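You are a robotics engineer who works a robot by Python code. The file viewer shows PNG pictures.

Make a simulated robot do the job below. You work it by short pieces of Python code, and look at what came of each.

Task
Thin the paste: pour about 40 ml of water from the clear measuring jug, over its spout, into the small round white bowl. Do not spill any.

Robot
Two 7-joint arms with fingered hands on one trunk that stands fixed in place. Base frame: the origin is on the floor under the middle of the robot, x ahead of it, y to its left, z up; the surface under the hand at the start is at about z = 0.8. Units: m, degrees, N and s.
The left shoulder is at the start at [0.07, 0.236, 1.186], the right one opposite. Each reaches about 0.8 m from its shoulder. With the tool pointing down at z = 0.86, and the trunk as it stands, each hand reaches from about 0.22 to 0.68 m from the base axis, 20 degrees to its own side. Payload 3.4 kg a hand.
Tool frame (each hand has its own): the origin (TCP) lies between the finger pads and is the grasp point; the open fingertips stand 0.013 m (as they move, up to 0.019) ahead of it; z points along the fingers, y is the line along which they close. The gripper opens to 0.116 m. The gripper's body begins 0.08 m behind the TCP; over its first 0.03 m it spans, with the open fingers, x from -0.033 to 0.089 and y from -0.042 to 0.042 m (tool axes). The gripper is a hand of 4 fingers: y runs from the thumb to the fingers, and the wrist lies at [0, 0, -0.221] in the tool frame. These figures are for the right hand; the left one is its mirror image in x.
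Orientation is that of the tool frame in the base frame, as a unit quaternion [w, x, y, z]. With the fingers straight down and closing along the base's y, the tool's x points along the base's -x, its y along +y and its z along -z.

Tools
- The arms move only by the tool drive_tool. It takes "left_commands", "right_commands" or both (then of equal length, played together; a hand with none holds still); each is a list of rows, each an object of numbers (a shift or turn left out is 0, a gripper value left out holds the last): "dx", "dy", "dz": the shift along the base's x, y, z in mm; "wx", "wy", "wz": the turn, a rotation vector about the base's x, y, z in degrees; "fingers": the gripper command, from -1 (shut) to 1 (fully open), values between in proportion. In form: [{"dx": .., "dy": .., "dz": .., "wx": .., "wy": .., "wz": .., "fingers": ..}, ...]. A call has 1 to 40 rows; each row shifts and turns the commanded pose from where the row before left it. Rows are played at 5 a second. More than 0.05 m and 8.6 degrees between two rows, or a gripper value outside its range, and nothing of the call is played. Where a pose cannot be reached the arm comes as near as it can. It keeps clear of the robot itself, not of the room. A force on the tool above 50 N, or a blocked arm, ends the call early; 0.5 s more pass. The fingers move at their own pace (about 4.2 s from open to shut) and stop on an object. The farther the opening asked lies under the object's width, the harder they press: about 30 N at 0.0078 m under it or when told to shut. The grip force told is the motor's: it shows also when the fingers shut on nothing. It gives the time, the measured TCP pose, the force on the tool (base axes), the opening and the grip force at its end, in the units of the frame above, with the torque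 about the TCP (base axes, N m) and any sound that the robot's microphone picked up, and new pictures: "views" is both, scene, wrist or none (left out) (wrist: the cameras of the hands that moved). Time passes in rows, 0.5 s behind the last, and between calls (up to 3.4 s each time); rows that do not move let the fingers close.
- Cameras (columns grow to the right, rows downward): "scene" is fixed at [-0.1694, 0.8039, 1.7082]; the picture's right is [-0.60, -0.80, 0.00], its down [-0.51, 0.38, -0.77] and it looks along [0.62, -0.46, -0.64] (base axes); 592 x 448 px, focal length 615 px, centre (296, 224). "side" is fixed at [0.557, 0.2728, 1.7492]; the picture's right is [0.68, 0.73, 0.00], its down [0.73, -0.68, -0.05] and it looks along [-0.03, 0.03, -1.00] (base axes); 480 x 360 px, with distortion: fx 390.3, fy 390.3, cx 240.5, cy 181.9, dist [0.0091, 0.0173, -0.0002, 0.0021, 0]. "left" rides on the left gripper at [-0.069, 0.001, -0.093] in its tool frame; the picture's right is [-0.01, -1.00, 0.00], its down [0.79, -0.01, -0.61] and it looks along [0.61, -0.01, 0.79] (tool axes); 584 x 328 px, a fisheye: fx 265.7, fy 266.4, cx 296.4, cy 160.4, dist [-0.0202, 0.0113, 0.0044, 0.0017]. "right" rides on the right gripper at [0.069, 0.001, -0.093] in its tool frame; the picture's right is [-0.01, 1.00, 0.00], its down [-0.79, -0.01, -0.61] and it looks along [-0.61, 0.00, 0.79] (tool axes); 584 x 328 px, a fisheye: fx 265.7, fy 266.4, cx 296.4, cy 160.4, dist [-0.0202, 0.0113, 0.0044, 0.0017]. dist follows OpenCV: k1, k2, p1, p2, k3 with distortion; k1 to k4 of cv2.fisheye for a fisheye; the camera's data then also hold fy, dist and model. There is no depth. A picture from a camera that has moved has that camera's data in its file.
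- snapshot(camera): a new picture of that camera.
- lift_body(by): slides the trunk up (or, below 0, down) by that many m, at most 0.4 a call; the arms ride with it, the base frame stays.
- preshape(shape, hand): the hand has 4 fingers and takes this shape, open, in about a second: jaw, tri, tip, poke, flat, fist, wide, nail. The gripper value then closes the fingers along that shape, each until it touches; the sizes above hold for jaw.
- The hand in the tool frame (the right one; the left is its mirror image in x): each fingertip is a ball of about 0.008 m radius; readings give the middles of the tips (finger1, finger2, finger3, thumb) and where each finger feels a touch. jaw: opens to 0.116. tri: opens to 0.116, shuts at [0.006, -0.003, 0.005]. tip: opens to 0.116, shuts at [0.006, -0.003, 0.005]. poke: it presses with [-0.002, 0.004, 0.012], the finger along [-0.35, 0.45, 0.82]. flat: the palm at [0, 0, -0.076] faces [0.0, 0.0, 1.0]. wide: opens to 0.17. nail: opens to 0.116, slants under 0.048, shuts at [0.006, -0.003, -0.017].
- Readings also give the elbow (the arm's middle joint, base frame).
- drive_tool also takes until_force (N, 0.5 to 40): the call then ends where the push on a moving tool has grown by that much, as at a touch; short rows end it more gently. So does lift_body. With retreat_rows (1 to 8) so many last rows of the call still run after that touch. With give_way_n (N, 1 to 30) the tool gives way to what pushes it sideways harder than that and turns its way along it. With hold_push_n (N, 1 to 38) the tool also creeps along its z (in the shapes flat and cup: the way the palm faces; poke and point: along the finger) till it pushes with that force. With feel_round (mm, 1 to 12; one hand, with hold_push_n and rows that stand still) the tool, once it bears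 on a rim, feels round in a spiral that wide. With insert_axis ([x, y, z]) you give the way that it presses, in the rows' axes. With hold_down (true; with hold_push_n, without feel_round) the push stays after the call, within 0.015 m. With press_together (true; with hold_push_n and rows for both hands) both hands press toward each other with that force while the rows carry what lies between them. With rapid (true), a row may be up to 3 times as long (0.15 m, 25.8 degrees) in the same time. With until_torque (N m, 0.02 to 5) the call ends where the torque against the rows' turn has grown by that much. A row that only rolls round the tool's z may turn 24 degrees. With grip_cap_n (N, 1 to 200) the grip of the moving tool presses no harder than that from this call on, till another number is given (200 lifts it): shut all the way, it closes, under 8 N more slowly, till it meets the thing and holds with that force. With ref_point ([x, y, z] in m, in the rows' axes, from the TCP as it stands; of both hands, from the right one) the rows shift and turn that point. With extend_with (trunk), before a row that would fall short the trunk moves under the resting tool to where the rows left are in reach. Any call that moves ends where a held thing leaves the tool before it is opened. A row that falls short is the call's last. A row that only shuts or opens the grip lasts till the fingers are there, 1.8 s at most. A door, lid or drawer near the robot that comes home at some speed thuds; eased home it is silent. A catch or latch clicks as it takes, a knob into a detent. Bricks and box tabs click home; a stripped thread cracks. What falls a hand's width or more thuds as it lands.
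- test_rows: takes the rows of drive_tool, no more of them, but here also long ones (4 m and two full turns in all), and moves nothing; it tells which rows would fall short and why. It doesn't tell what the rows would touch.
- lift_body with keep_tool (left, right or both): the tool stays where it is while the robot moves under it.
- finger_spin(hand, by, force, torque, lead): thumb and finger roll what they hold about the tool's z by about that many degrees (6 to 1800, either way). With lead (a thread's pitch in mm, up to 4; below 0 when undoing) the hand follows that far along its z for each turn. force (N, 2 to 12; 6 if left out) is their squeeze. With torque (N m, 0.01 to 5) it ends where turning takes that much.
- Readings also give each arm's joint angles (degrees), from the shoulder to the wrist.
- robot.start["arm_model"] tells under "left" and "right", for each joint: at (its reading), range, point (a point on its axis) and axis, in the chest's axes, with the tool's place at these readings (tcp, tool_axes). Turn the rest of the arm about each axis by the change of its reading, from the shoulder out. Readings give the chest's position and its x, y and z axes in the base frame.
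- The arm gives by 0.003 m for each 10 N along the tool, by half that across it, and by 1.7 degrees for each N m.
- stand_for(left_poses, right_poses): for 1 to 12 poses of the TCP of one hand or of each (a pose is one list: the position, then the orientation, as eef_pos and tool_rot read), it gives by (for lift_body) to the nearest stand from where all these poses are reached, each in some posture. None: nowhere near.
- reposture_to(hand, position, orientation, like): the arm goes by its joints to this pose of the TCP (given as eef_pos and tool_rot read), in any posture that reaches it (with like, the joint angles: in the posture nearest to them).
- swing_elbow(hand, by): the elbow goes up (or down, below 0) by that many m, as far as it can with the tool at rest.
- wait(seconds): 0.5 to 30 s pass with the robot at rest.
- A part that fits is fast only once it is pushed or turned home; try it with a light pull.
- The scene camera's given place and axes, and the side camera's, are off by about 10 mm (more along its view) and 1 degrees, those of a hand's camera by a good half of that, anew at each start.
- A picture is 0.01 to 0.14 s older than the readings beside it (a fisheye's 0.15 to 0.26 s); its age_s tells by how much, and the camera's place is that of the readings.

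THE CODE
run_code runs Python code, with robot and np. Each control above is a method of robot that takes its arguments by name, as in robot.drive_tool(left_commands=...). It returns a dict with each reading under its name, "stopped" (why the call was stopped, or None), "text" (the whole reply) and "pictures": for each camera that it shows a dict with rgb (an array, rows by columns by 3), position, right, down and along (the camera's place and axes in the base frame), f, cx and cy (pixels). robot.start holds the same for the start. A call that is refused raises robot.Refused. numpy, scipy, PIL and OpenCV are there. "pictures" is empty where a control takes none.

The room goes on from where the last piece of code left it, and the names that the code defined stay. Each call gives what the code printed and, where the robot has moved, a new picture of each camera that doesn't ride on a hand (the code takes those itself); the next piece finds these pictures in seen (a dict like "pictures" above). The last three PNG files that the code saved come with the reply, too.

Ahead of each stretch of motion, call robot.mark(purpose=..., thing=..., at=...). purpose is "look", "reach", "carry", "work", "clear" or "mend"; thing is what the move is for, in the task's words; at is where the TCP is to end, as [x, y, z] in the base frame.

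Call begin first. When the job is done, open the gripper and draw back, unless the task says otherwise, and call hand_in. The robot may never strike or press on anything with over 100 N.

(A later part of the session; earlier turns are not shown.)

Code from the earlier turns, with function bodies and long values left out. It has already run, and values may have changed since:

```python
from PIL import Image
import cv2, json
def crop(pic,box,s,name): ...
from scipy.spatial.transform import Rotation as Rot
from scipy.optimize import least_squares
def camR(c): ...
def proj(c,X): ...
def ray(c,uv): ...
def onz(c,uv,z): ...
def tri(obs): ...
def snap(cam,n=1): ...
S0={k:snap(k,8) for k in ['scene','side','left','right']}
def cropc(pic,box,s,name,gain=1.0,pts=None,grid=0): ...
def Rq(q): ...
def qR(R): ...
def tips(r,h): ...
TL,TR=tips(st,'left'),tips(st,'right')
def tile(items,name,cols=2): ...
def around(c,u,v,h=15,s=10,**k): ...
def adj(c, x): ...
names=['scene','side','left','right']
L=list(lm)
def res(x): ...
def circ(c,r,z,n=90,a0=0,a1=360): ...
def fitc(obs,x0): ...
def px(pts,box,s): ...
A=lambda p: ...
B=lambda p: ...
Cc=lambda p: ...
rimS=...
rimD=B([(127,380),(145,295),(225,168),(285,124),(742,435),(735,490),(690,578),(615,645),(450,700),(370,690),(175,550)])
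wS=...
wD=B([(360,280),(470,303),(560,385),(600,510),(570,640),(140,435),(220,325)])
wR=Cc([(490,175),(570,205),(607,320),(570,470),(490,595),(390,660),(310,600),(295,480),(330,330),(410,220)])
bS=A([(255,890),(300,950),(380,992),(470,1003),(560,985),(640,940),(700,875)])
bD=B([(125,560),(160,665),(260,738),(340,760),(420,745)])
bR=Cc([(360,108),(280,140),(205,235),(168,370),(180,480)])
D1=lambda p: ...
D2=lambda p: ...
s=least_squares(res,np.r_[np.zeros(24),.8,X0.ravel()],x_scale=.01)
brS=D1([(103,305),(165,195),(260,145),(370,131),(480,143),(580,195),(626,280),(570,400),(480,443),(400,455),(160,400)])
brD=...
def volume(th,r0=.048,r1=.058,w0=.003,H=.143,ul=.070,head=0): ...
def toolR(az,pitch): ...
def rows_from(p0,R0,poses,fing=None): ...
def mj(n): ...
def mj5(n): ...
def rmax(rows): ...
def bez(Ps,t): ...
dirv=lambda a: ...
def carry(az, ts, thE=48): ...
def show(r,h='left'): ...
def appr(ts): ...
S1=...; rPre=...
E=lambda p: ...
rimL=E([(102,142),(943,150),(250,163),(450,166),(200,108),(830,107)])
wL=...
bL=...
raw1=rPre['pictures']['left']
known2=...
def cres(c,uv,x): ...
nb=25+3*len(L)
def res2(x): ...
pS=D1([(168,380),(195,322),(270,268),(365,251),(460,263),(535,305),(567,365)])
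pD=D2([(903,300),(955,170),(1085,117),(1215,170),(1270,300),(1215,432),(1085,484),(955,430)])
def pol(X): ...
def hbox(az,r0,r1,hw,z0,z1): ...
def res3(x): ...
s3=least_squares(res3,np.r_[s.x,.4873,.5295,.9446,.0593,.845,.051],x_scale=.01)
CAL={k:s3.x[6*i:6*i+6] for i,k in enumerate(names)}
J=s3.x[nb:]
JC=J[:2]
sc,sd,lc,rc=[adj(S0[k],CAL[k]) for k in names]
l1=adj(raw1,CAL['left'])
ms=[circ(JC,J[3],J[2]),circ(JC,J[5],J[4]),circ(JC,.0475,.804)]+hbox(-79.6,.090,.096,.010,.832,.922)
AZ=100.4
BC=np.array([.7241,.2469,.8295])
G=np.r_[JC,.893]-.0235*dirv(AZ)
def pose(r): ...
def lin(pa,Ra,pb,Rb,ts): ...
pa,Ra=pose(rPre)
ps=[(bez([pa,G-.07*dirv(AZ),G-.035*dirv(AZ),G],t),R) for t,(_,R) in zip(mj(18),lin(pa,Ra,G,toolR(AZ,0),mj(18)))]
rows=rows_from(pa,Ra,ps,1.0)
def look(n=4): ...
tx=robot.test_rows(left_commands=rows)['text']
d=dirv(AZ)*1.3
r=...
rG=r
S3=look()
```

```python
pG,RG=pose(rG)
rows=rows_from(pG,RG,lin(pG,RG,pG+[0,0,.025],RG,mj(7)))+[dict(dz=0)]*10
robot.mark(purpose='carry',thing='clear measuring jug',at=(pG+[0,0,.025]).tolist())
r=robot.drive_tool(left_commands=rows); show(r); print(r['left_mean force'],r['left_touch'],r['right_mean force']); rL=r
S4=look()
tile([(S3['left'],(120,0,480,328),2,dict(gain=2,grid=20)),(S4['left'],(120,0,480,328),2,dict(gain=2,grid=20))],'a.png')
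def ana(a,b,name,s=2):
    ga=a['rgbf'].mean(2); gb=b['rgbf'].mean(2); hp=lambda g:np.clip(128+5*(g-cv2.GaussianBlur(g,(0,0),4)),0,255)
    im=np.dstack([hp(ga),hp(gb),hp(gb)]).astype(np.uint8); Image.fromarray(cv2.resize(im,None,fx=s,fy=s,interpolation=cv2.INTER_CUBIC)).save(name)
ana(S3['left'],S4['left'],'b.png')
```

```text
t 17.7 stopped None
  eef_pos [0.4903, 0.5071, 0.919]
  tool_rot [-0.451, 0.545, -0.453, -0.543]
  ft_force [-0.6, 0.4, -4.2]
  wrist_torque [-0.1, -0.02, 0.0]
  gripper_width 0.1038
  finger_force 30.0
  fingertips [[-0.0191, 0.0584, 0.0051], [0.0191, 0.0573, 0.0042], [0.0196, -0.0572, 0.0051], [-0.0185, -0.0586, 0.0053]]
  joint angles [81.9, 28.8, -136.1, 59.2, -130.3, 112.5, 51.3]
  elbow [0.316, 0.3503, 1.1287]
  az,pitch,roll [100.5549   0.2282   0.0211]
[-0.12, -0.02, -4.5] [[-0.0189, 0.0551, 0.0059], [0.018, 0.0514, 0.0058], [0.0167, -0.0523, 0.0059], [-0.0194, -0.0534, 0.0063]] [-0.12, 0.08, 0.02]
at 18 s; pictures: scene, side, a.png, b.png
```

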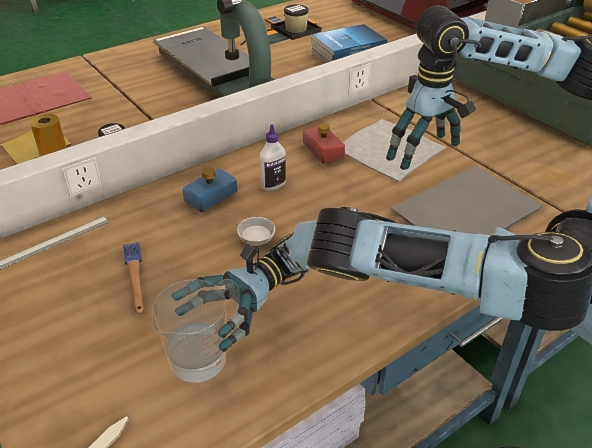

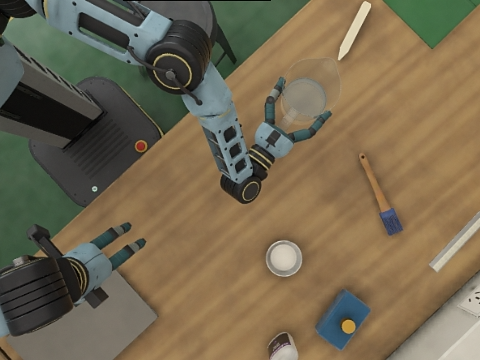

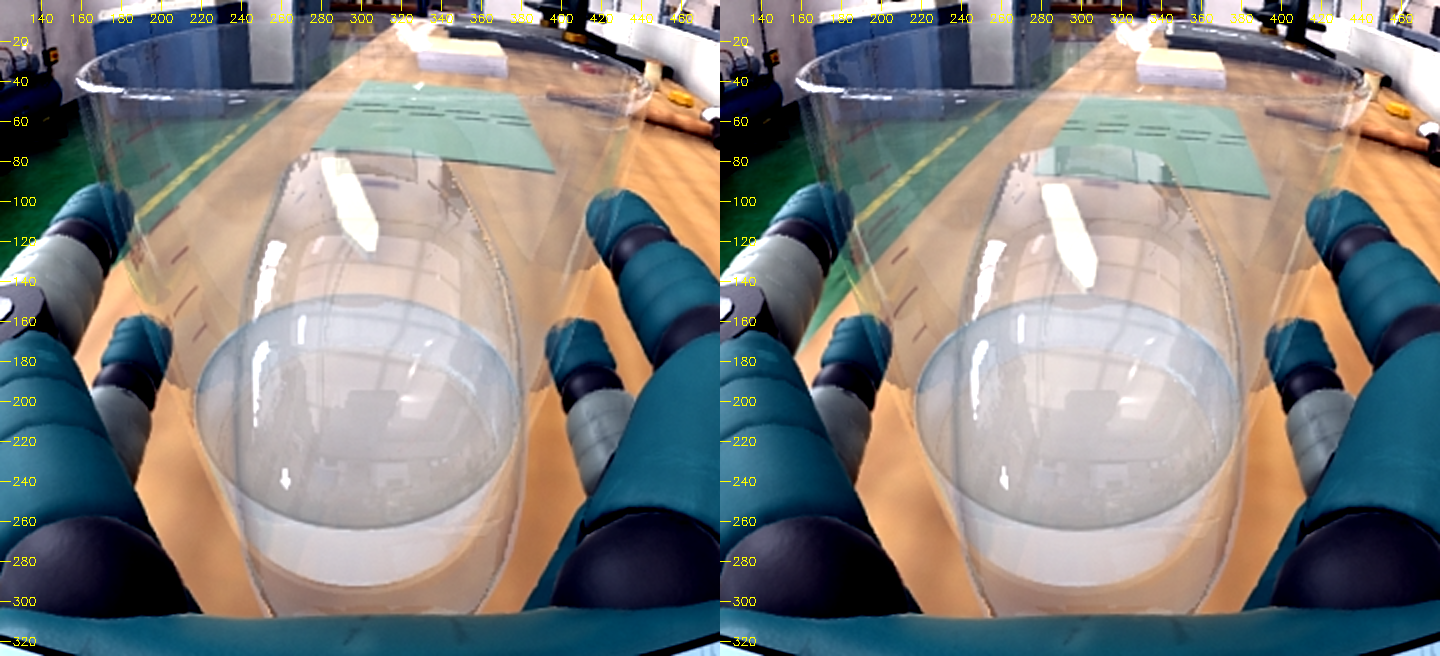

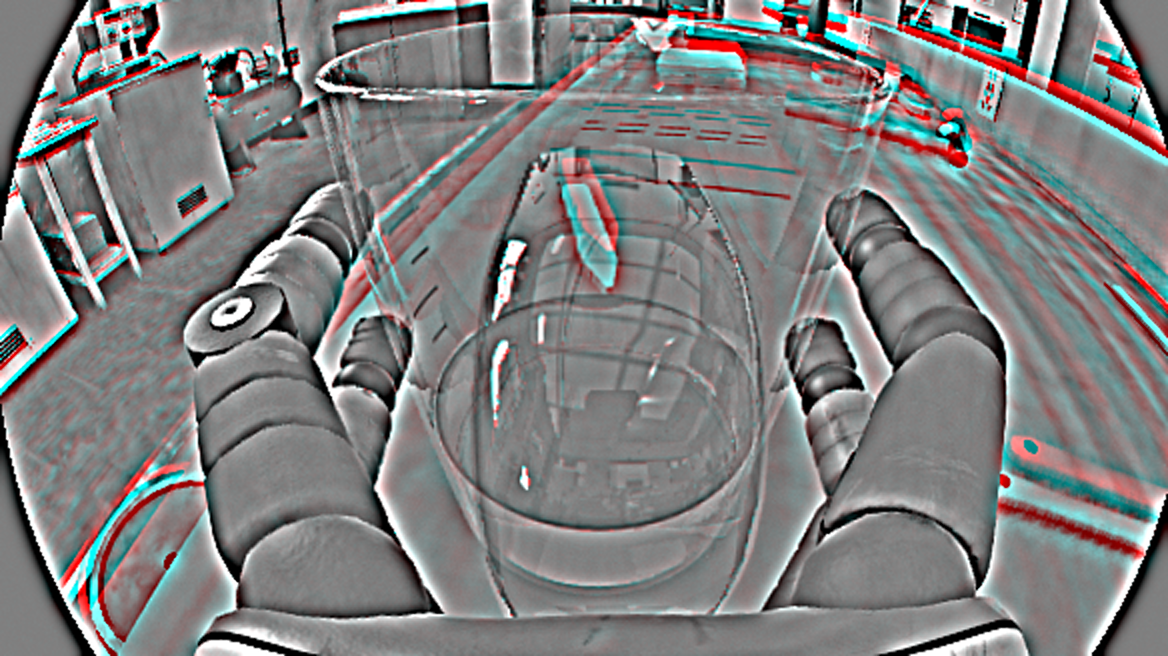

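```python
toT=lambda X:RG.inv().apply(np.array(X)-pG)
lipT=toT(np.r_[JC,.945]+.0705*dirv(100.2)); heelT=toT(np.r_[JC,.8015]+.05*dirv(100.2)); print(lipT,heelT)
jugT=toT(np.concatenate([circ(JC,.05+.009*f,.8015+.144*f,73) for f in np.linspace(0,1,30)]+[np.linspace(np.r_[JC,.915]+.057*dirv(100.2),np.r_[JC,.945]+.072*dirv(100.2),10)]))
rimB=circ(BC,.042,.831,73)
from scipy.spatial.distance import cdist
def clr(p,R): X=p+R.apply(jugT); return round(X[:,2].min()-.8025,4),round(cdist(X,rimB).min(),4)
PAZ=10
def pourpose(th,back=.012,gap=.010):
    R=toolR(PAZ,th); p=BC-back*dirv(PAZ)-R.apply(lipT); p[2]+=gap-clr(p,R)[0]; return p,R
for th in (45,50,54,57,60,63): p,R=pourpose(th); print(th,p,'lip',p+R.apply(lipT),clr(p,R),'wrist',p+R.apply([0,0,-.221]))
pL,RL=pose(rL)
def carry(ts,thE=48,h0=None):
    pE,RE=pourpose(thE,gap=.012); hE=pE+RE.apply(heelT)
    if h0 is None: h0=pL+RL.apply(heelT)
    out=[]
    for t in ts:
        e=1-(1-t)**1.3
        R=toolR(100.5+(PAZ-100.5)*e,.2+(thE-.2)*max(0,(t-.4)/.6)**1.6)
        h=bez([h0,[.56,.56,.855],[.65,.38,.85],hE],e); out.append((h-R.apply(heelT),R))
    return out
ps=carry(mj(36)); rows=rows_from(pL,RL,ps); print(rmax(rows))
for p,R in ps[1::2]: print(p,p+R.apply([0,0,-.221]),clr(p,R))
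print(robot.test_rows(left_commands=rows_from(pL,RL,ps+[pourpose(55),pourpose(60),pourpose(65)]))['text'])
```

```text
[-0.0532  0.0001  0.0926] [ 0.0904 -0.      0.0725]
45 [0.6108 0.2269 0.9277] lip [0.7123 0.2448 0.8998] (np.float64(0.01), np.float64(0.0431)) wrist [0.4569 0.1997 1.084 ]
50 [0.6136 0.2274 0.9262] lip [0.7123 0.2448 0.8894] (np.float64(0.01), np.float64(0.0405)) wrist [0.4737 0.2027 1.0955]
54 [0.6163 0.2278 0.9243] lip [0.7123 0.2448 0.8806] (np.float64(0.01), np.float64(0.0372)) wrist [0.4884 0.2053 1.1031]
57 [0.6187 0.2283 0.9225] lip [0.7123 0.2448 0.8738] (np.float64(0.01), np.float64(0.034)) wrist [0.5002 0.2074 1.1079]
60 [0.6213 0.2287 0.9205] lip [0.7123 0.2448 0.8669] (np.float64(0.01), np.float64(0.0303)) wrist [0.5125 0.2095 1.1119]
63 [0.6242 0.2292 0.9182] lip [0.7123 0.2448 0.8598] (np.float64(0.01), np.float64(0.0259)) wrist [0.5254 0.2118 1.1151]
(np.float64(15.21561924471035), np.float64(4.562432794025574))
[0.4918 0.5061 0.9199] [0.5281 0.2881 0.9206] (np.float64(0.0267), np.float64(0.2745))
[0.4963 0.503  0.9223] [0.5212 0.2834 0.9231] (np.float64(0.0291), np.float64(0.2688))
[0.5032 0.4965 0.9257] [0.5104 0.2756 0.9265] (np.float64(0.0325), np.float64(0.2587))
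[0.5119 0.4855 0.9294] [0.4962 0.2651 0.9302] (np.float64(0.0362), np.float64(0.2435))
[0.5216 0.4693 0.9326] [0.4793 0.2524 0.9334] (np.float64(0.0395), np.float64(0.223))
[0.5313 0.4477 0.9349] [0.4603 0.2385 0.9357] (np.float64(0.0418), np.float64(0.198))
[0.54   0.4216 0.9359] [0.4401 0.2244 0.9367] (np.float64(0.0427), np.float64(0.1699))
[0.5469 0.3922 0.9355] [0.4197 0.2115 0.9369] (np.float64(0.0422), np.float64(0.1408))
[0.5538 0.3641 0.9365] [0.4025 0.2033 0.9478] (np.float64(0.0401), np.float64(0.1139))
[0.561  0.3374 0.9381] [0.3907 0.1993 0.9664] (np.float64(0.0367), np.float64(0.092))
[0.5685 0.3124 0.9393] [0.3858 0.1985 0.9892] (np.float64(0.0324), np.float64(0.0768))
[0.5764 0.2896 0.9396] [0.3886 0.1994 1.0135] (np.float64(0.0277), np.float64(0.0677))
[0.5844 0.2695 0.9386] [0.3986 0.2006 1.0367] (np.float64(0.023), np.float64(0.0621))
[0.5922 0.2527 0.9366] [0.4141 0.2012 1.0568] (np.float64(0.0188), np.float64(0.0575))
[0.5995 0.2399 0.9339] [0.432  0.2011 1.0727] (np.float64(0.0155), np.float64(0.0528))
[0.6059 0.2317 0.9312] [0.4491 0.2009 1.0839] (np.float64(0.0133), np.float64(0.0483))
[0.6105 0.2278 0.9294] [0.4618 0.2011 1.0907] (np.float64(0.0122), np.float64(0.0447))
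[0.6124 0.2271 0.9288] [0.4667 0.2015 1.0931] (np.float64(0.012), np.float64(0.0433))
left hand would fall short: row 21 (row 21: joint 3, 5 at its end (1 is at the shoulder); short by 0.011 m and 5.0 degrees; another posture of the arm reaches the last pose; with extend_with the robot looks for a place from which the rows are in reach)
left fingertips at the last pose, as now bent (base frame): [[0.634, 0.292, 0.919], [0.601, 0.284, 0.902], [0.621, 0.172, 0.903], [0.654, 0.176, 0.918]]
at 18 s; pictures: scene, side
```

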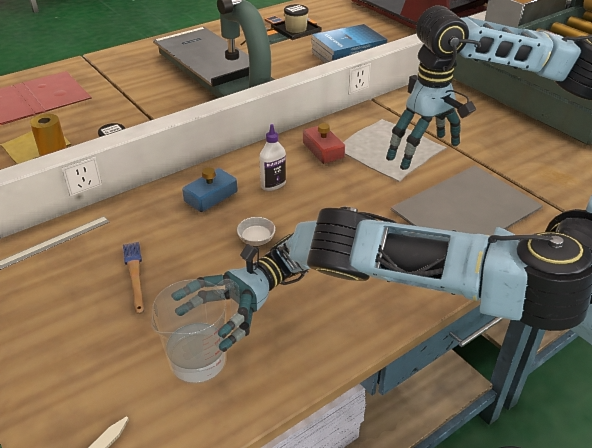

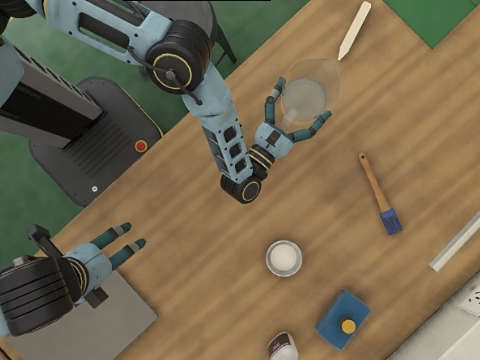

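```python
AM=robot.start['arm_model']['left']; at=np.array(AM['at']); rng=np.array(AM['range']); pts_=np.array(AM['point']); axs=np.array(AM['axis']); axs/=np.linalg.norm(axs,axis=1)[:,None]
chest=np.array([.0046,.0003,1.187])
def fk(q):
    R=np.eye(3); t=np.zeros(3); P_=[]; A_=[]
    Ms=Rot.from_rotvec(axs*np.radians(q-at)[:,None]).as_matrix()
    for i in range(7):
        P_.append(R@pts_[i]+t); A_.append(R@axs[i]); t=t+R@(pts_[i]-Ms[i]@pts_[i]); R=R@Ms[i]
    return R@np.array(AM['tcp'])+t+chest,R@np.array(AM['tool_axes']).T,np.array(P_)+chest,np.array(A_)
def ik(p,R,q,fix3=None):
    q=q.copy()
    if fix3 is not None: q[2]=fix3
    for _ in range(40):
        pp,RR,P_,A_=fk(q); e=np.r_[p-pp,.3*(R*Rot.from_matrix(RR).inv()).as_rotvec()]
        if np.linalg.norm(e)<1e-5: break
        Jm=np.r_[np.cross(A_,pp-P_).T,.3*A_.T]
        if fix3 is not None: Jm[:,2]=0
        q+=np.degrees(Jm.T@np.linalg.solve(Jm@Jm.T+1e-5*np.eye(6),e))
    return q
qL=np.array(rL['left_joint angles']); print(fk(qL)[0],pL)
def trace(ps,q,fix3=None,step=3):
    for i,(p,R) in enumerate(ps):
        q=ik(p,R,q,fix3)
        if i%step==step-1: print(i+1,q.round(0),'elbow',fk(q)[2][3].round(3),'wrist',fk(q)[2][5].round(3),clr(p,R)[0],clr(p,R)[1])
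trace(ps,qL)
def carry(ts,thE=48,h0=None):
    pE,RE=pourpose(thE,gap=.012); hE=pE+RE.apply(heelT)
    if h0 is None: h0=pL+RL.apply(heelT)
    out=[]
    for t in ts:
        R=toolR(100.5+(PAZ-100.5)*t,.2+(thE-.2)*max(0,(t-.25)/.75)**1.5)
        h=bez([h0,[.56,.56,.855],[.65,.42,.85],hE],t); out.append((h-R.apply(heelT),R))
    return out
ps=carry(mj(36)); print(); trace(ps,qL)
print(robot.test_rows(left_commands=rows_from(pL,RL,ps+[pourpose(55),pourpose(60),pourpose(65)]))['text'])
```

```text
[0.4889 0.5043 0.9226] [0.4903 0.5071 0.919 ]
3 [  82.   29. -137.   60. -132.  111.   51.] elbow [0.316 0.35  1.134] wrist [0.525 0.286 0.922] 0.0278 0.2722
6 [  85.   30. -139.   68. -135.  110.   53.] elbow [0.315 0.357 1.146] wrist [0.51  0.275 0.926] 0.0325 0.2587
9 [  89.   31. -141.   77. -140.  109.   55.] elbow [0.314 0.362 1.16 ] wrist [0.488 0.259 0.932] 0.0379 0.2339
12 [  92.   31. -144.   86. -146.  108.   56.] elbow [0.315 0.362 1.174] wrist [0.46  0.238 0.936] 0.0418 0.198
15 [  95.   30. -147.   94. -153.  106.   58.] elbow [0.318 0.357 1.184] wrist [0.43  0.217 0.937] 0.0426 0.1553
18 [  98.   29. -149.  102. -159.  103.   59.] elbow [0.319 0.355 1.199] wrist [0.402 0.203 0.948] 0.0401 0.1139
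21 [ 104.   31. -150.  110. -163.   93.   56.] elbow [0.313 0.362 1.224] wrist [0.387 0.198 0.977] 0.0346 0.0835
24 [ 111.   33. -150.  114. -163.   80.   50.] elbow [0.302 0.372 1.249] wrist [0.388 0.199 1.014] 0.0277 0.0677
27 [ 116.   35. -149.  114. -157.   64.   42.] elbow [0.293 0.377 1.269] wrist [0.406 0.201 1.047] 0.0208 0.0597
30 [ 119.   33. -148.  110. -146.   51.   31.] elbow [0.291 0.372 1.282] wrist [0.432 0.201 1.073] 0.0155 0.0528
33 [ 121.   30. -149.  105. -133.   43.   21.] elbow [0.294 0.36  1.291] wrist [0.456 0.201 1.088] 0.0126 0.0464
36 [ 121.   29. -149.  102. -127.   40.   16.] elbow [0.295 0.355 1.294] wrist [0.466 0.201 1.093] 0.012 0.0433

3 [  82.   29. -137.   60. -131.  111.   51.] elbow [0.316 0.349 1.133] wrist [0.526 0.287 0.921] 0.0273 0.2732
6 [  84.   30. -138.   65. -134.  111.   52.] elbow [0.315 0.355 1.142] wrist [0.515 0.279 0.925] 0.0312 0.2635
9 [  87.   31. -140.   73. -138.  109.   54.] elbow [0.314 0.361 1.155] wrist [0.497 0.268 0.93 ] 0.036 0.2465
12 [  91.   32. -143.   81. -143.  108.   55.] elbow [0.313 0.366 1.168] wrist [0.475 0.255 0.934] 0.0402 0.2216
15 [  96.   34. -145.   91. -149.  104.   55.] elbow [0.308 0.376 1.189] wrist [0.451 0.246 0.953] 0.0425 0.19
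18 [ 103.   37. -147.  101. -154.   96.   53.] elbow [0.298 0.389 1.214] wrist [0.431 0.242 0.982] 0.0422 0.1543
21 [ 109.   41. -148.  107. -157.   85.   48.] elbow [0.286 0.401 1.236] wrist [0.42  0.241 1.014] 0.039 0.1182
24 [ 114.   43. -147.  110. -156.   73.   41.] elbow [0.276 0.408 1.251] wrist [0.422 0.239 1.044] 0.0334 0.0876
27 [ 116.   42. -146.  110. -150.   61.   32.] elbow [0.275 0.405 1.262] wrist [0.433 0.232 1.068] 0.0264 0.065
30 [ 117.   39. -144.  107. -140.   51.   22.] elbow [0.281 0.393 1.27 ] wrist [0.449 0.22  1.083] 0.0194 0.0508
33 [ 117.   35. -143.  104. -132.   46.   15.] elbow [0.289 0.379 1.275] wrist [0.462 0.207 1.091] 0.014 0.0446
36 [ 117.   34. -143.  102. -128.   44.   11.] elbow [0.293 0.373 1.276] wrist [0.466 0.201 1.093] 0.012 0.0433
every row is in reach
left fingertips at the last pose, as now bent (base frame): [[0.634, 0.292, 0.918], [0.601, 0.284, 0.902], [0.621, 0.172, 0.902], [0.654, 0.176, 0.918]]
at 18 s; pictures: scene, side
```

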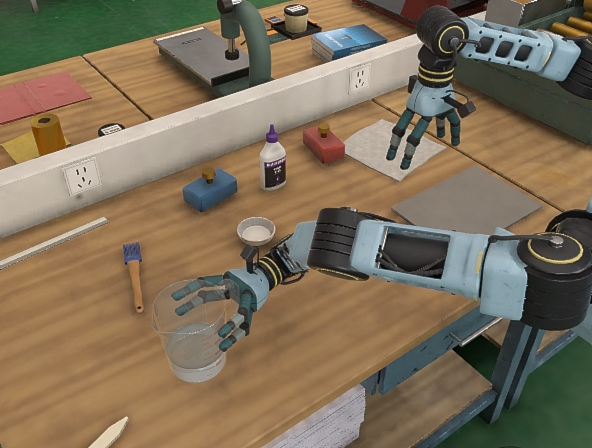

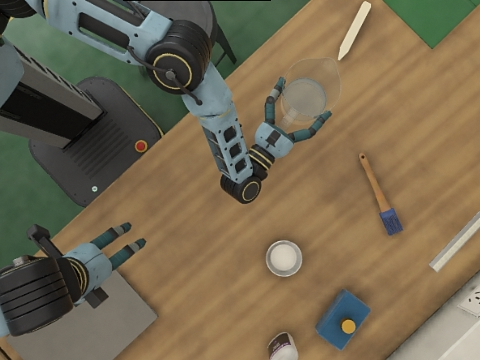

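```python
def carry(ts,thE=48,h0=None):
    pE,RE=pourpose(thE,gap=.013); hE=pE+RE.apply(heelT)
    if h0 is None: h0=pL+RL.apply(heelT)
    out=[]
    for t in ts:
        R=toolR(100.5+(PAZ-100.5)*t,.2+(thE-.2)*max(0,(t-.2)/.8)**1.4)
        h=bez([h0,[.57,.56,.855],[.70,.40,.85],hE],t); out.append((h-R.apply(heelT),R))
    return out
ps=carry(mj(36)); trace(ps,qL)
print(robot.test_rows(left_commands=rows_from(pL,RL,ps+[pourpose(55),pourpose(60),pourpose(65)]))['text'])
print(proj(sc,[[.293,.373,1.276],[.38,.29,1.18],BC]))
```

```text
3 [  82.   29. -137.   59. -131.  111.   51.] elbow [0.316 0.349 1.132] wrist [0.527 0.287 0.921] 0.0273 0.2728
6 [  84.   30. -138.   64. -134.  110.   52.] elbow [0.316 0.353 1.141] wrist [0.518 0.279 0.925] 0.0312 0.2616
9 [  87.   30. -140.   71. -138.  109.   53.] elbow [0.316 0.357 1.153] wrist [0.504 0.267 0.93 ] 0.036 0.2416
12 [  91.   31. -142.   79. -143.  106.   54.] elbow [0.315 0.361 1.168] wrist [0.487 0.253 0.94 ] 0.0402 0.2122
15 [  96.   34. -143.   88. -148.  100.   52.] elbow [0.31  0.372 1.192] wrist [0.47  0.245 0.965] 0.0426 0.1755
18 [ 102.   37. -144.   96. -152.   91.   49.] elbow [0.301 0.384 1.215] wrist [0.457 0.24  0.996] 0.0423 0.135
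21 [ 108.   39. -144.  101. -153.   80.   43.] elbow [0.291 0.395 1.234] wrist [0.451 0.238 1.027] 0.0393 0.0955
24 [ 111.   41. -143.  104. -151.   69.   36.] elbow [0.283 0.4   1.247] wrist [0.452 0.235 1.053] 0.0338 0.0647
27 [ 114.   41. -142.  104. -145.   58.   27.] elbow [0.282 0.399 1.256] wrist [0.457 0.228 1.074] 0.027 0.0485
30 [ 115.   39. -141.  103. -138.   51.   18.] elbow [0.285 0.392 1.262] wrist [0.462 0.217 1.086] 0.0202 0.0431
33 [ 115.   37. -140.  103. -131.   47.   12.] elbow [0.289 0.384 1.267] wrist [0.465 0.206 1.093] 0.015 0.0433
36 [ 115.   36. -140.  103. -129.   46.    9.] elbow [0.291 0.38  1.268] wrist [0.466 0.201 1.094] 0.013 0.0441
every row is in reach
left fingertips at the last pose, as now bent (base frame): [[0.634, 0.291, 0.918], [0.601, 0.283, 0.902], [0.621, 0.171, 0.902], [0.654, 0.175, 0.918]]
[[349.2149 171.6284]
 [350.3746 178.8741]
 [255.6047 228.2809]]
at 18 s; pictures: scene, side
```

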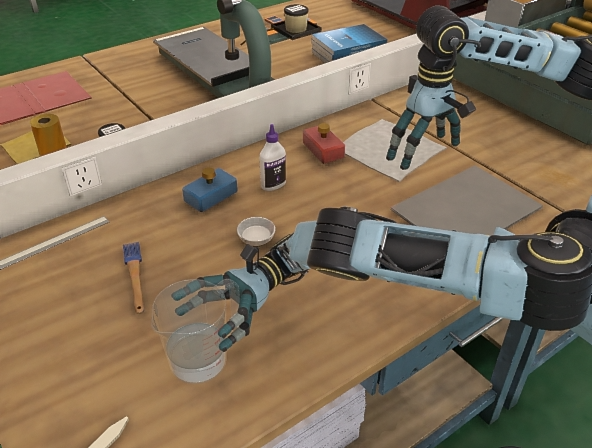

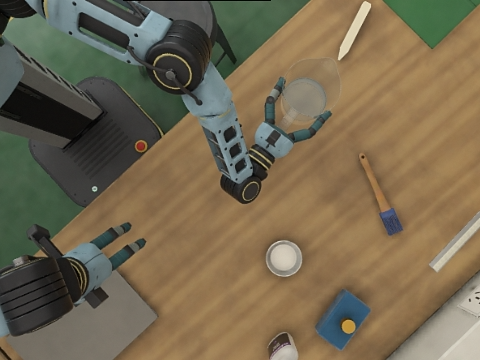

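```python
fingT=np.concatenate([np.r_[np.linspace([sx*.019,sy*.058,.005],[sx*.019,sy*.056,-.042],8),np.linspace([sx*.019,sy*.056,-.042],[sx*.019,sy*.026,-.076],8)] for sx in(-1,1) for sy in (-1,1)]+[np.linspace([-.033,0,-.093],[-.089,0,-.093],8)])
rimT=toT(circ(JC,J[3],J[2]))
its=[]
for PAZ in (10,15,18):
    p,R=pourpose(58)
    its+=[(sc,(215,180,315,260),5,dict(pts=[proj(sc,p+R.apply(fingT)),proj(sc,p+R.apply(rimT)),proj(sc,p+R.apply(lipT))])),(sd,(215,205,315,285),5,dict(pts=[proj(sd,p+R.apply(fingT)),proj(sd,p+R.apply(rimT)),proj(sd,p+R.apply(lipT))]))]
    ps=carry(mj(36)); w=np.array([a+b.apply([0,0,-.221]) for a,b in ps+[pourpose(t) for t in (52,56,60,64)]])
    print(PAZ,cdist(w,np.r_[TR,TR+[0,-.01,.045]]).min(),robot.test_rows(left_commands=rows_from(pL,RL,ps+[pourpose(55),pourpose(60),pourpose(65)]))['text'].split('\n')[0])
    X=R.inv().apply(circ(BC,.037,.822,9)-p); print(proj(S3['left'],pG+RG.apply(X)).round(0).tolist())
tile(its,'a.png',2)
```

```text
10 0.11231127469484016 every row is in reach
[[305.0, -13.0], [274.0, -8.0], [256.0, 15.0], [262.0, 43.0], [290.0, 59.0], [323.0, 53.0], [340.0, 28.0], [332.0, 1.0], [305.0, -13.0]]
15 0.09052885725527174 every row is in reach
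[[308.0, -13.0], [277.0, -10.0], [257.0, 12.0], [260.0, 40.0], [286.0, 58.0], [320.0, 54.0], [339.0, 31.0], [334.0, 4.0], [308.0, -13.0]]
18 0.07694997436000706 every row is in reach
[[310.0, -12.0], [279.0, -10.0], [258.0, 10.0], [259.0, 38.0], [284.0, 57.0], [318.0, 55.0], [339.0, 33.0], [335.0, 5.0], [310.0, -12.0]]
at 18 s; pictures: scene, side, a.png
```

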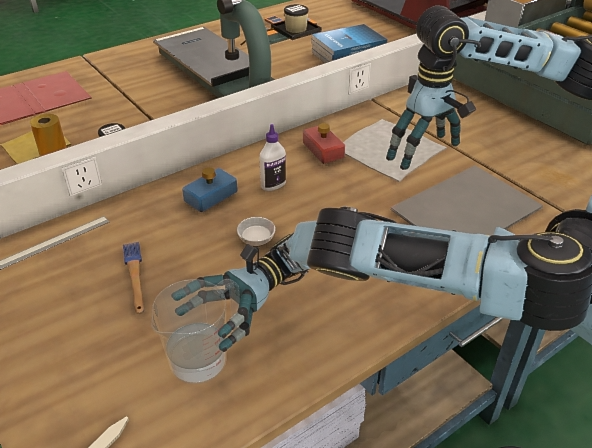

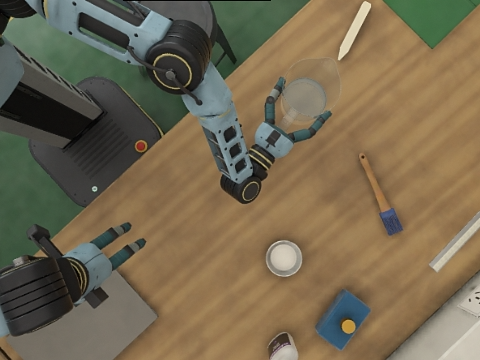

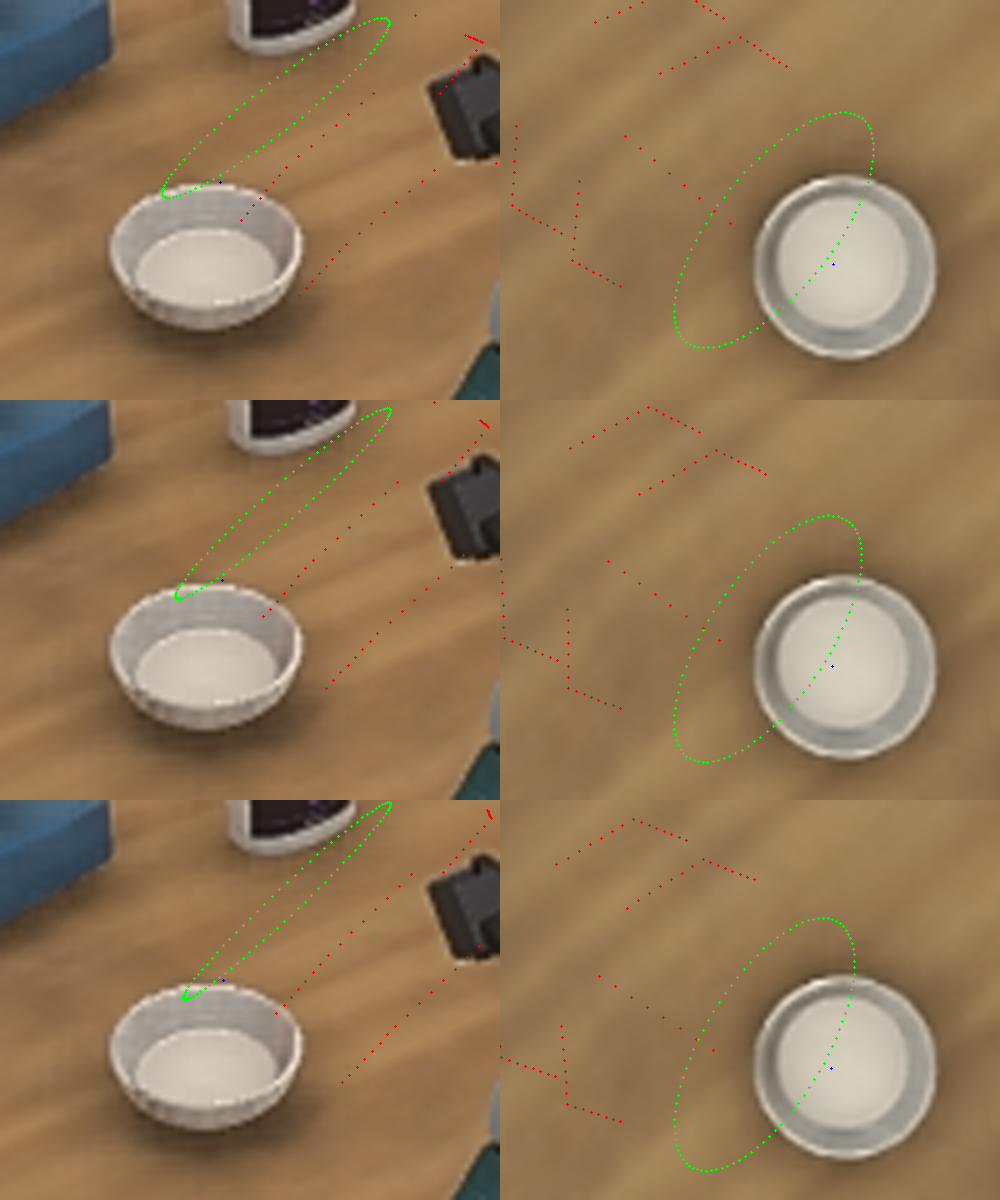

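```python
PAZ=14
ps=carry(mj(38)); rows=rows_from(pL,RL,ps)
tx=robot.test_rows(left_commands=rows)['text']; print(tx)
def views(S,r,gain=1.5):
    p,R=pose(r); m=[p+R.apply(rimT),circ(BC,.0412,BC[2]),[p+R.apply(lipT)]]
    cropc(S['left'],(0,0,584,328),2,'a.png',pts=[proj(S['left'],x) for x in m],grid=20)
    tile([(S['scene'],(225,175,345,275),6,dict(gain=gain,grid=10)),(S['side'],(205,185,315,285),6,dict(gain=gain,grid=10))],'b.png')
if tx.startswith('every row'):
    robot.mark(purpose='carry',thing='clear measuring jug',at=ps[-1][0].tolist())
    r=robot.drive_tool(left_commands=rows); show(r); print(ps[-1][0], r['left_touch']); rC=r
    S5=look(); views(S5,r); ana(S4['left'],S5['left'],'c.png')
```

```text
every row is in reach
left fingertips at the last pose, as now bent (base frame): [[0.616, 0.281, 0.937], [0.589, 0.273, 0.911], [0.617, 0.162, 0.912], [0.644, 0.167, 0.937]]
t 25.9 stopped None
  eef_pos [0.6126, 0.2195, 0.9277]
  tool_rot [0.357, -0.117, 0.926, 0.043]
  ft_force [-0.6, -0.2, -4.1]
  wrist_torque [0.05, -0.04, -0.01]
  gripper_width 0.1038
  finger_force 29.9
  fingertips [[-0.0191, 0.0584, 0.0051], [0.0191, 0.0565, 0.0051], [0.0196, -0.0572, 0.0051], [-0.0185, -0.0586, 0.0053]]
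  joint angles [104.1, 40.5, -123.9, 102.0, -132.4, 58.5, 5.7]
  elbow [0.2887, 0.3958, 1.2254]
  az,pitch,roll [14.0692 47.8614 -0.3331]
[0.614  0.2194 0.9298] [[-0.0194, 0.0555, 0.0056], [0.0186, 0.0527, 0.0059], [0.0179, -0.0514, 0.0058], [-0.0189, -0.0554, 0.005]]
at 26 s; pictures: scene, side, a.png, b.png, c.png
```

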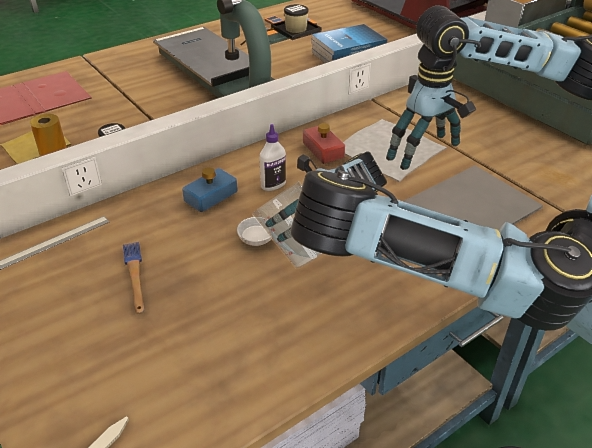

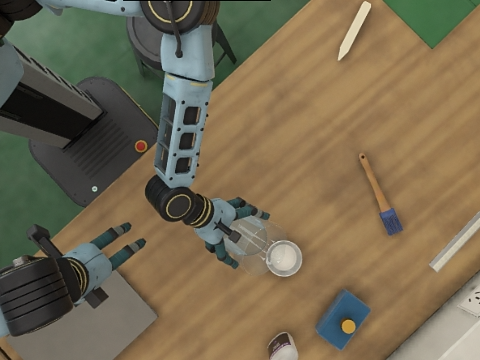

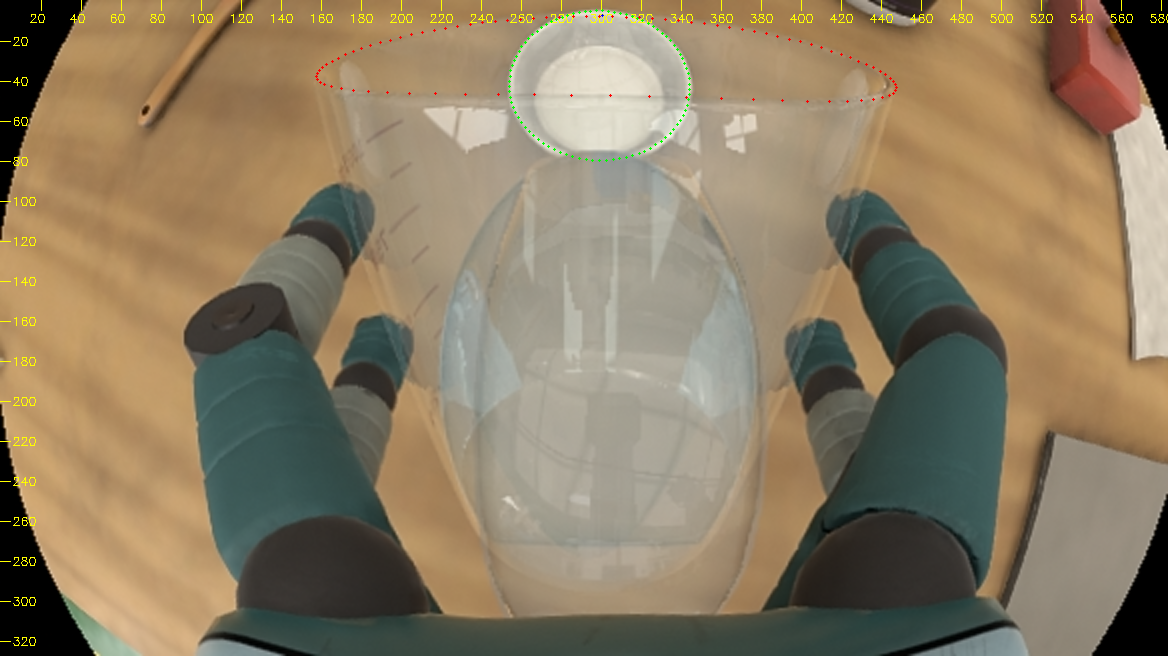

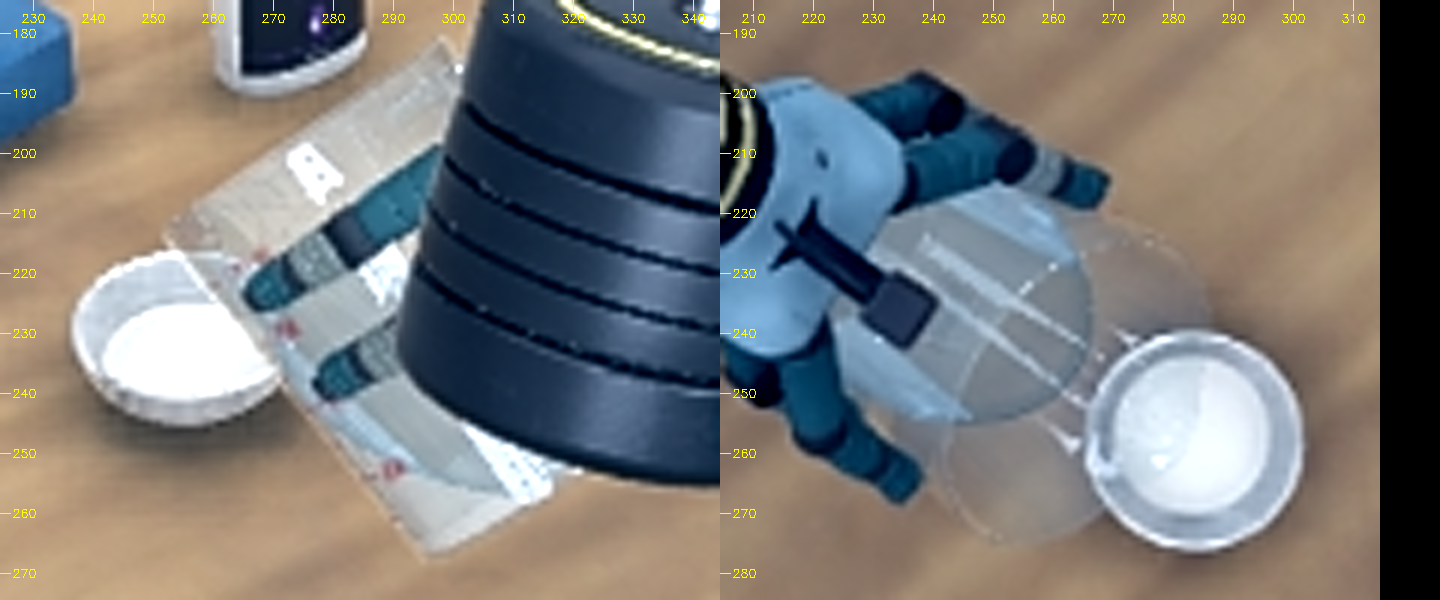

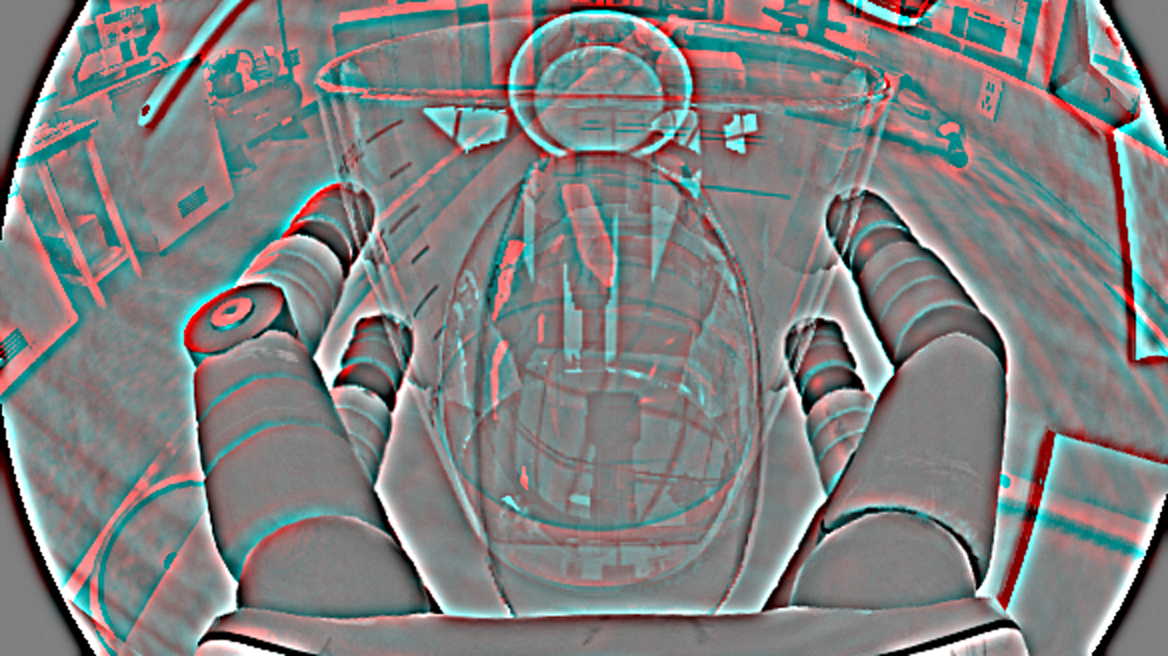

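```python
from scipy.ndimage import map_coordinates
camT=dict(S3['left']); camT['position']=toT(S3['left']['position'])
for k in ('right','down','along'): camT[k]=RG.inv().apply(S3['left'][k])
tile([(S5['left'],(220,235,380,305),8,dict(gain=5,grid=10)),(S5['left'],(220,0,380,110),8,dict(gain=2,grid=10))],'a.png',1)
print(S5['left']['rgbf'][262:280,275:325].mean(1).round(1))
def edgepts(c,cen,r,z,sign,angs,span=.003,ch=None):
    g=c['rgbf'].mean(2) if ch is None else c['rgbf']@ch; out=[]
    for a in angs:
        rr=np.linspace(r-span,r+span,41); uv=proj(c,np.r_[cen[:2],z]+rr[:,None]*dirv(a))
        if uv[:,1].min()<0: continue
        v=map_coordinates(g,uv[:,::-1].T,order=3); d=np.gradient(v)*sign; i=np.argmax(d)
        if 2<i<38: out.append(uv[i])
    return np.array(out)
l5=S5['left']
obsP=[(l5,edgepts(l5,BC,.0314,.8113,-1,range(-120,150,10))),(sd,edgepts(sd,BC,.0314,.8113,-1,range(0,360,15))),(sc,edgepts(sc,BC,.0314,.8113,-1,range(-110,60,10)))]
obsR=[(l5,edgepts(l5,BC,.0425,.8290,-1,range(-120,150,10))),(sd,edgepts(sd,BC,.0425,.829,-1,range(0,360,15))),(sc,edgepts(sc,BC,.0425,.829,-1,range(-110,60,10)))]
obsI=[(l5,edgepts(l5,BC,.040,.8290,1,range(-120,150,10))),(sd,edgepts(sd,BC,.040,.829,1,range(0,360,15))),(sc,edgepts(sc,BC,.040,.829,1,range(-110,60,10)))]
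for n,obs,x0 in (('paste',obsP,[*BC[:2],.811,.031]),('rim out',obsR,[*BC,.043]),('rim in',obsI,[*BC,.04])):
    f=least_squares(lambda x:np.concatenate([cres(c,uv,x) for c,uv in obs if len(uv)]),x0,x_scale=.01,loss='soft_l1',f_scale=.3); print(n,f.x,f.fun.std(),[len(u) for c,u in obs])
    print('   ',[np.linalg.norm(onz(c,uv,f.x[2])[:,:2]-f.x[:2],axis=1).mean().round(4) for c,uv in obs if len(uv)])
```

```text
[[160.7 156.8 142.8]
 [159.3 155.7 141.9]
 [158.2 154.9 141.2]
 [157.3 154.4 140.7]
 [156.4 153.9 140.3]
 [155.6 153.4 140. ]
 [154.  152.1 139. ]
 [153.5 151.8 139.3]
 [153.7 152.4 140.5]
 [155.7 154.2 142.6]
 [156.  153.2 141.2]
 [165.2 159.8 146.4]
 [171.6 163.8 148.7]
 [173.5 164.1 148. ]
 [174.1 163.8 147.1]
 [174.4 163.6 146.7]
 [175.4 164.1 146.7]
 [176.2 164.5 146.8]]
paste [0.7246 0.2468 0.8116 0.0313] 0.2894392395569986 [27, 24, 17]
    [np.float64(0.0312), np.float64(0.0313), np.float64(0.0317)]
rim out [0.7241 0.2467 0.8288 0.0422] 0.2530381108185452 [27, 24, 17]
    [np.float64(0.0421), np.float64(0.0428), np.float64(0.0428)]
rim in [0.7242 0.2468 0.8283 0.0398] 0.31235479094603713 [25, 24, 17]
    [np.float64(0.0399), np.float64(0.0393), np.float64(0.0394)]
at 26 s; pictures: a.png
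```

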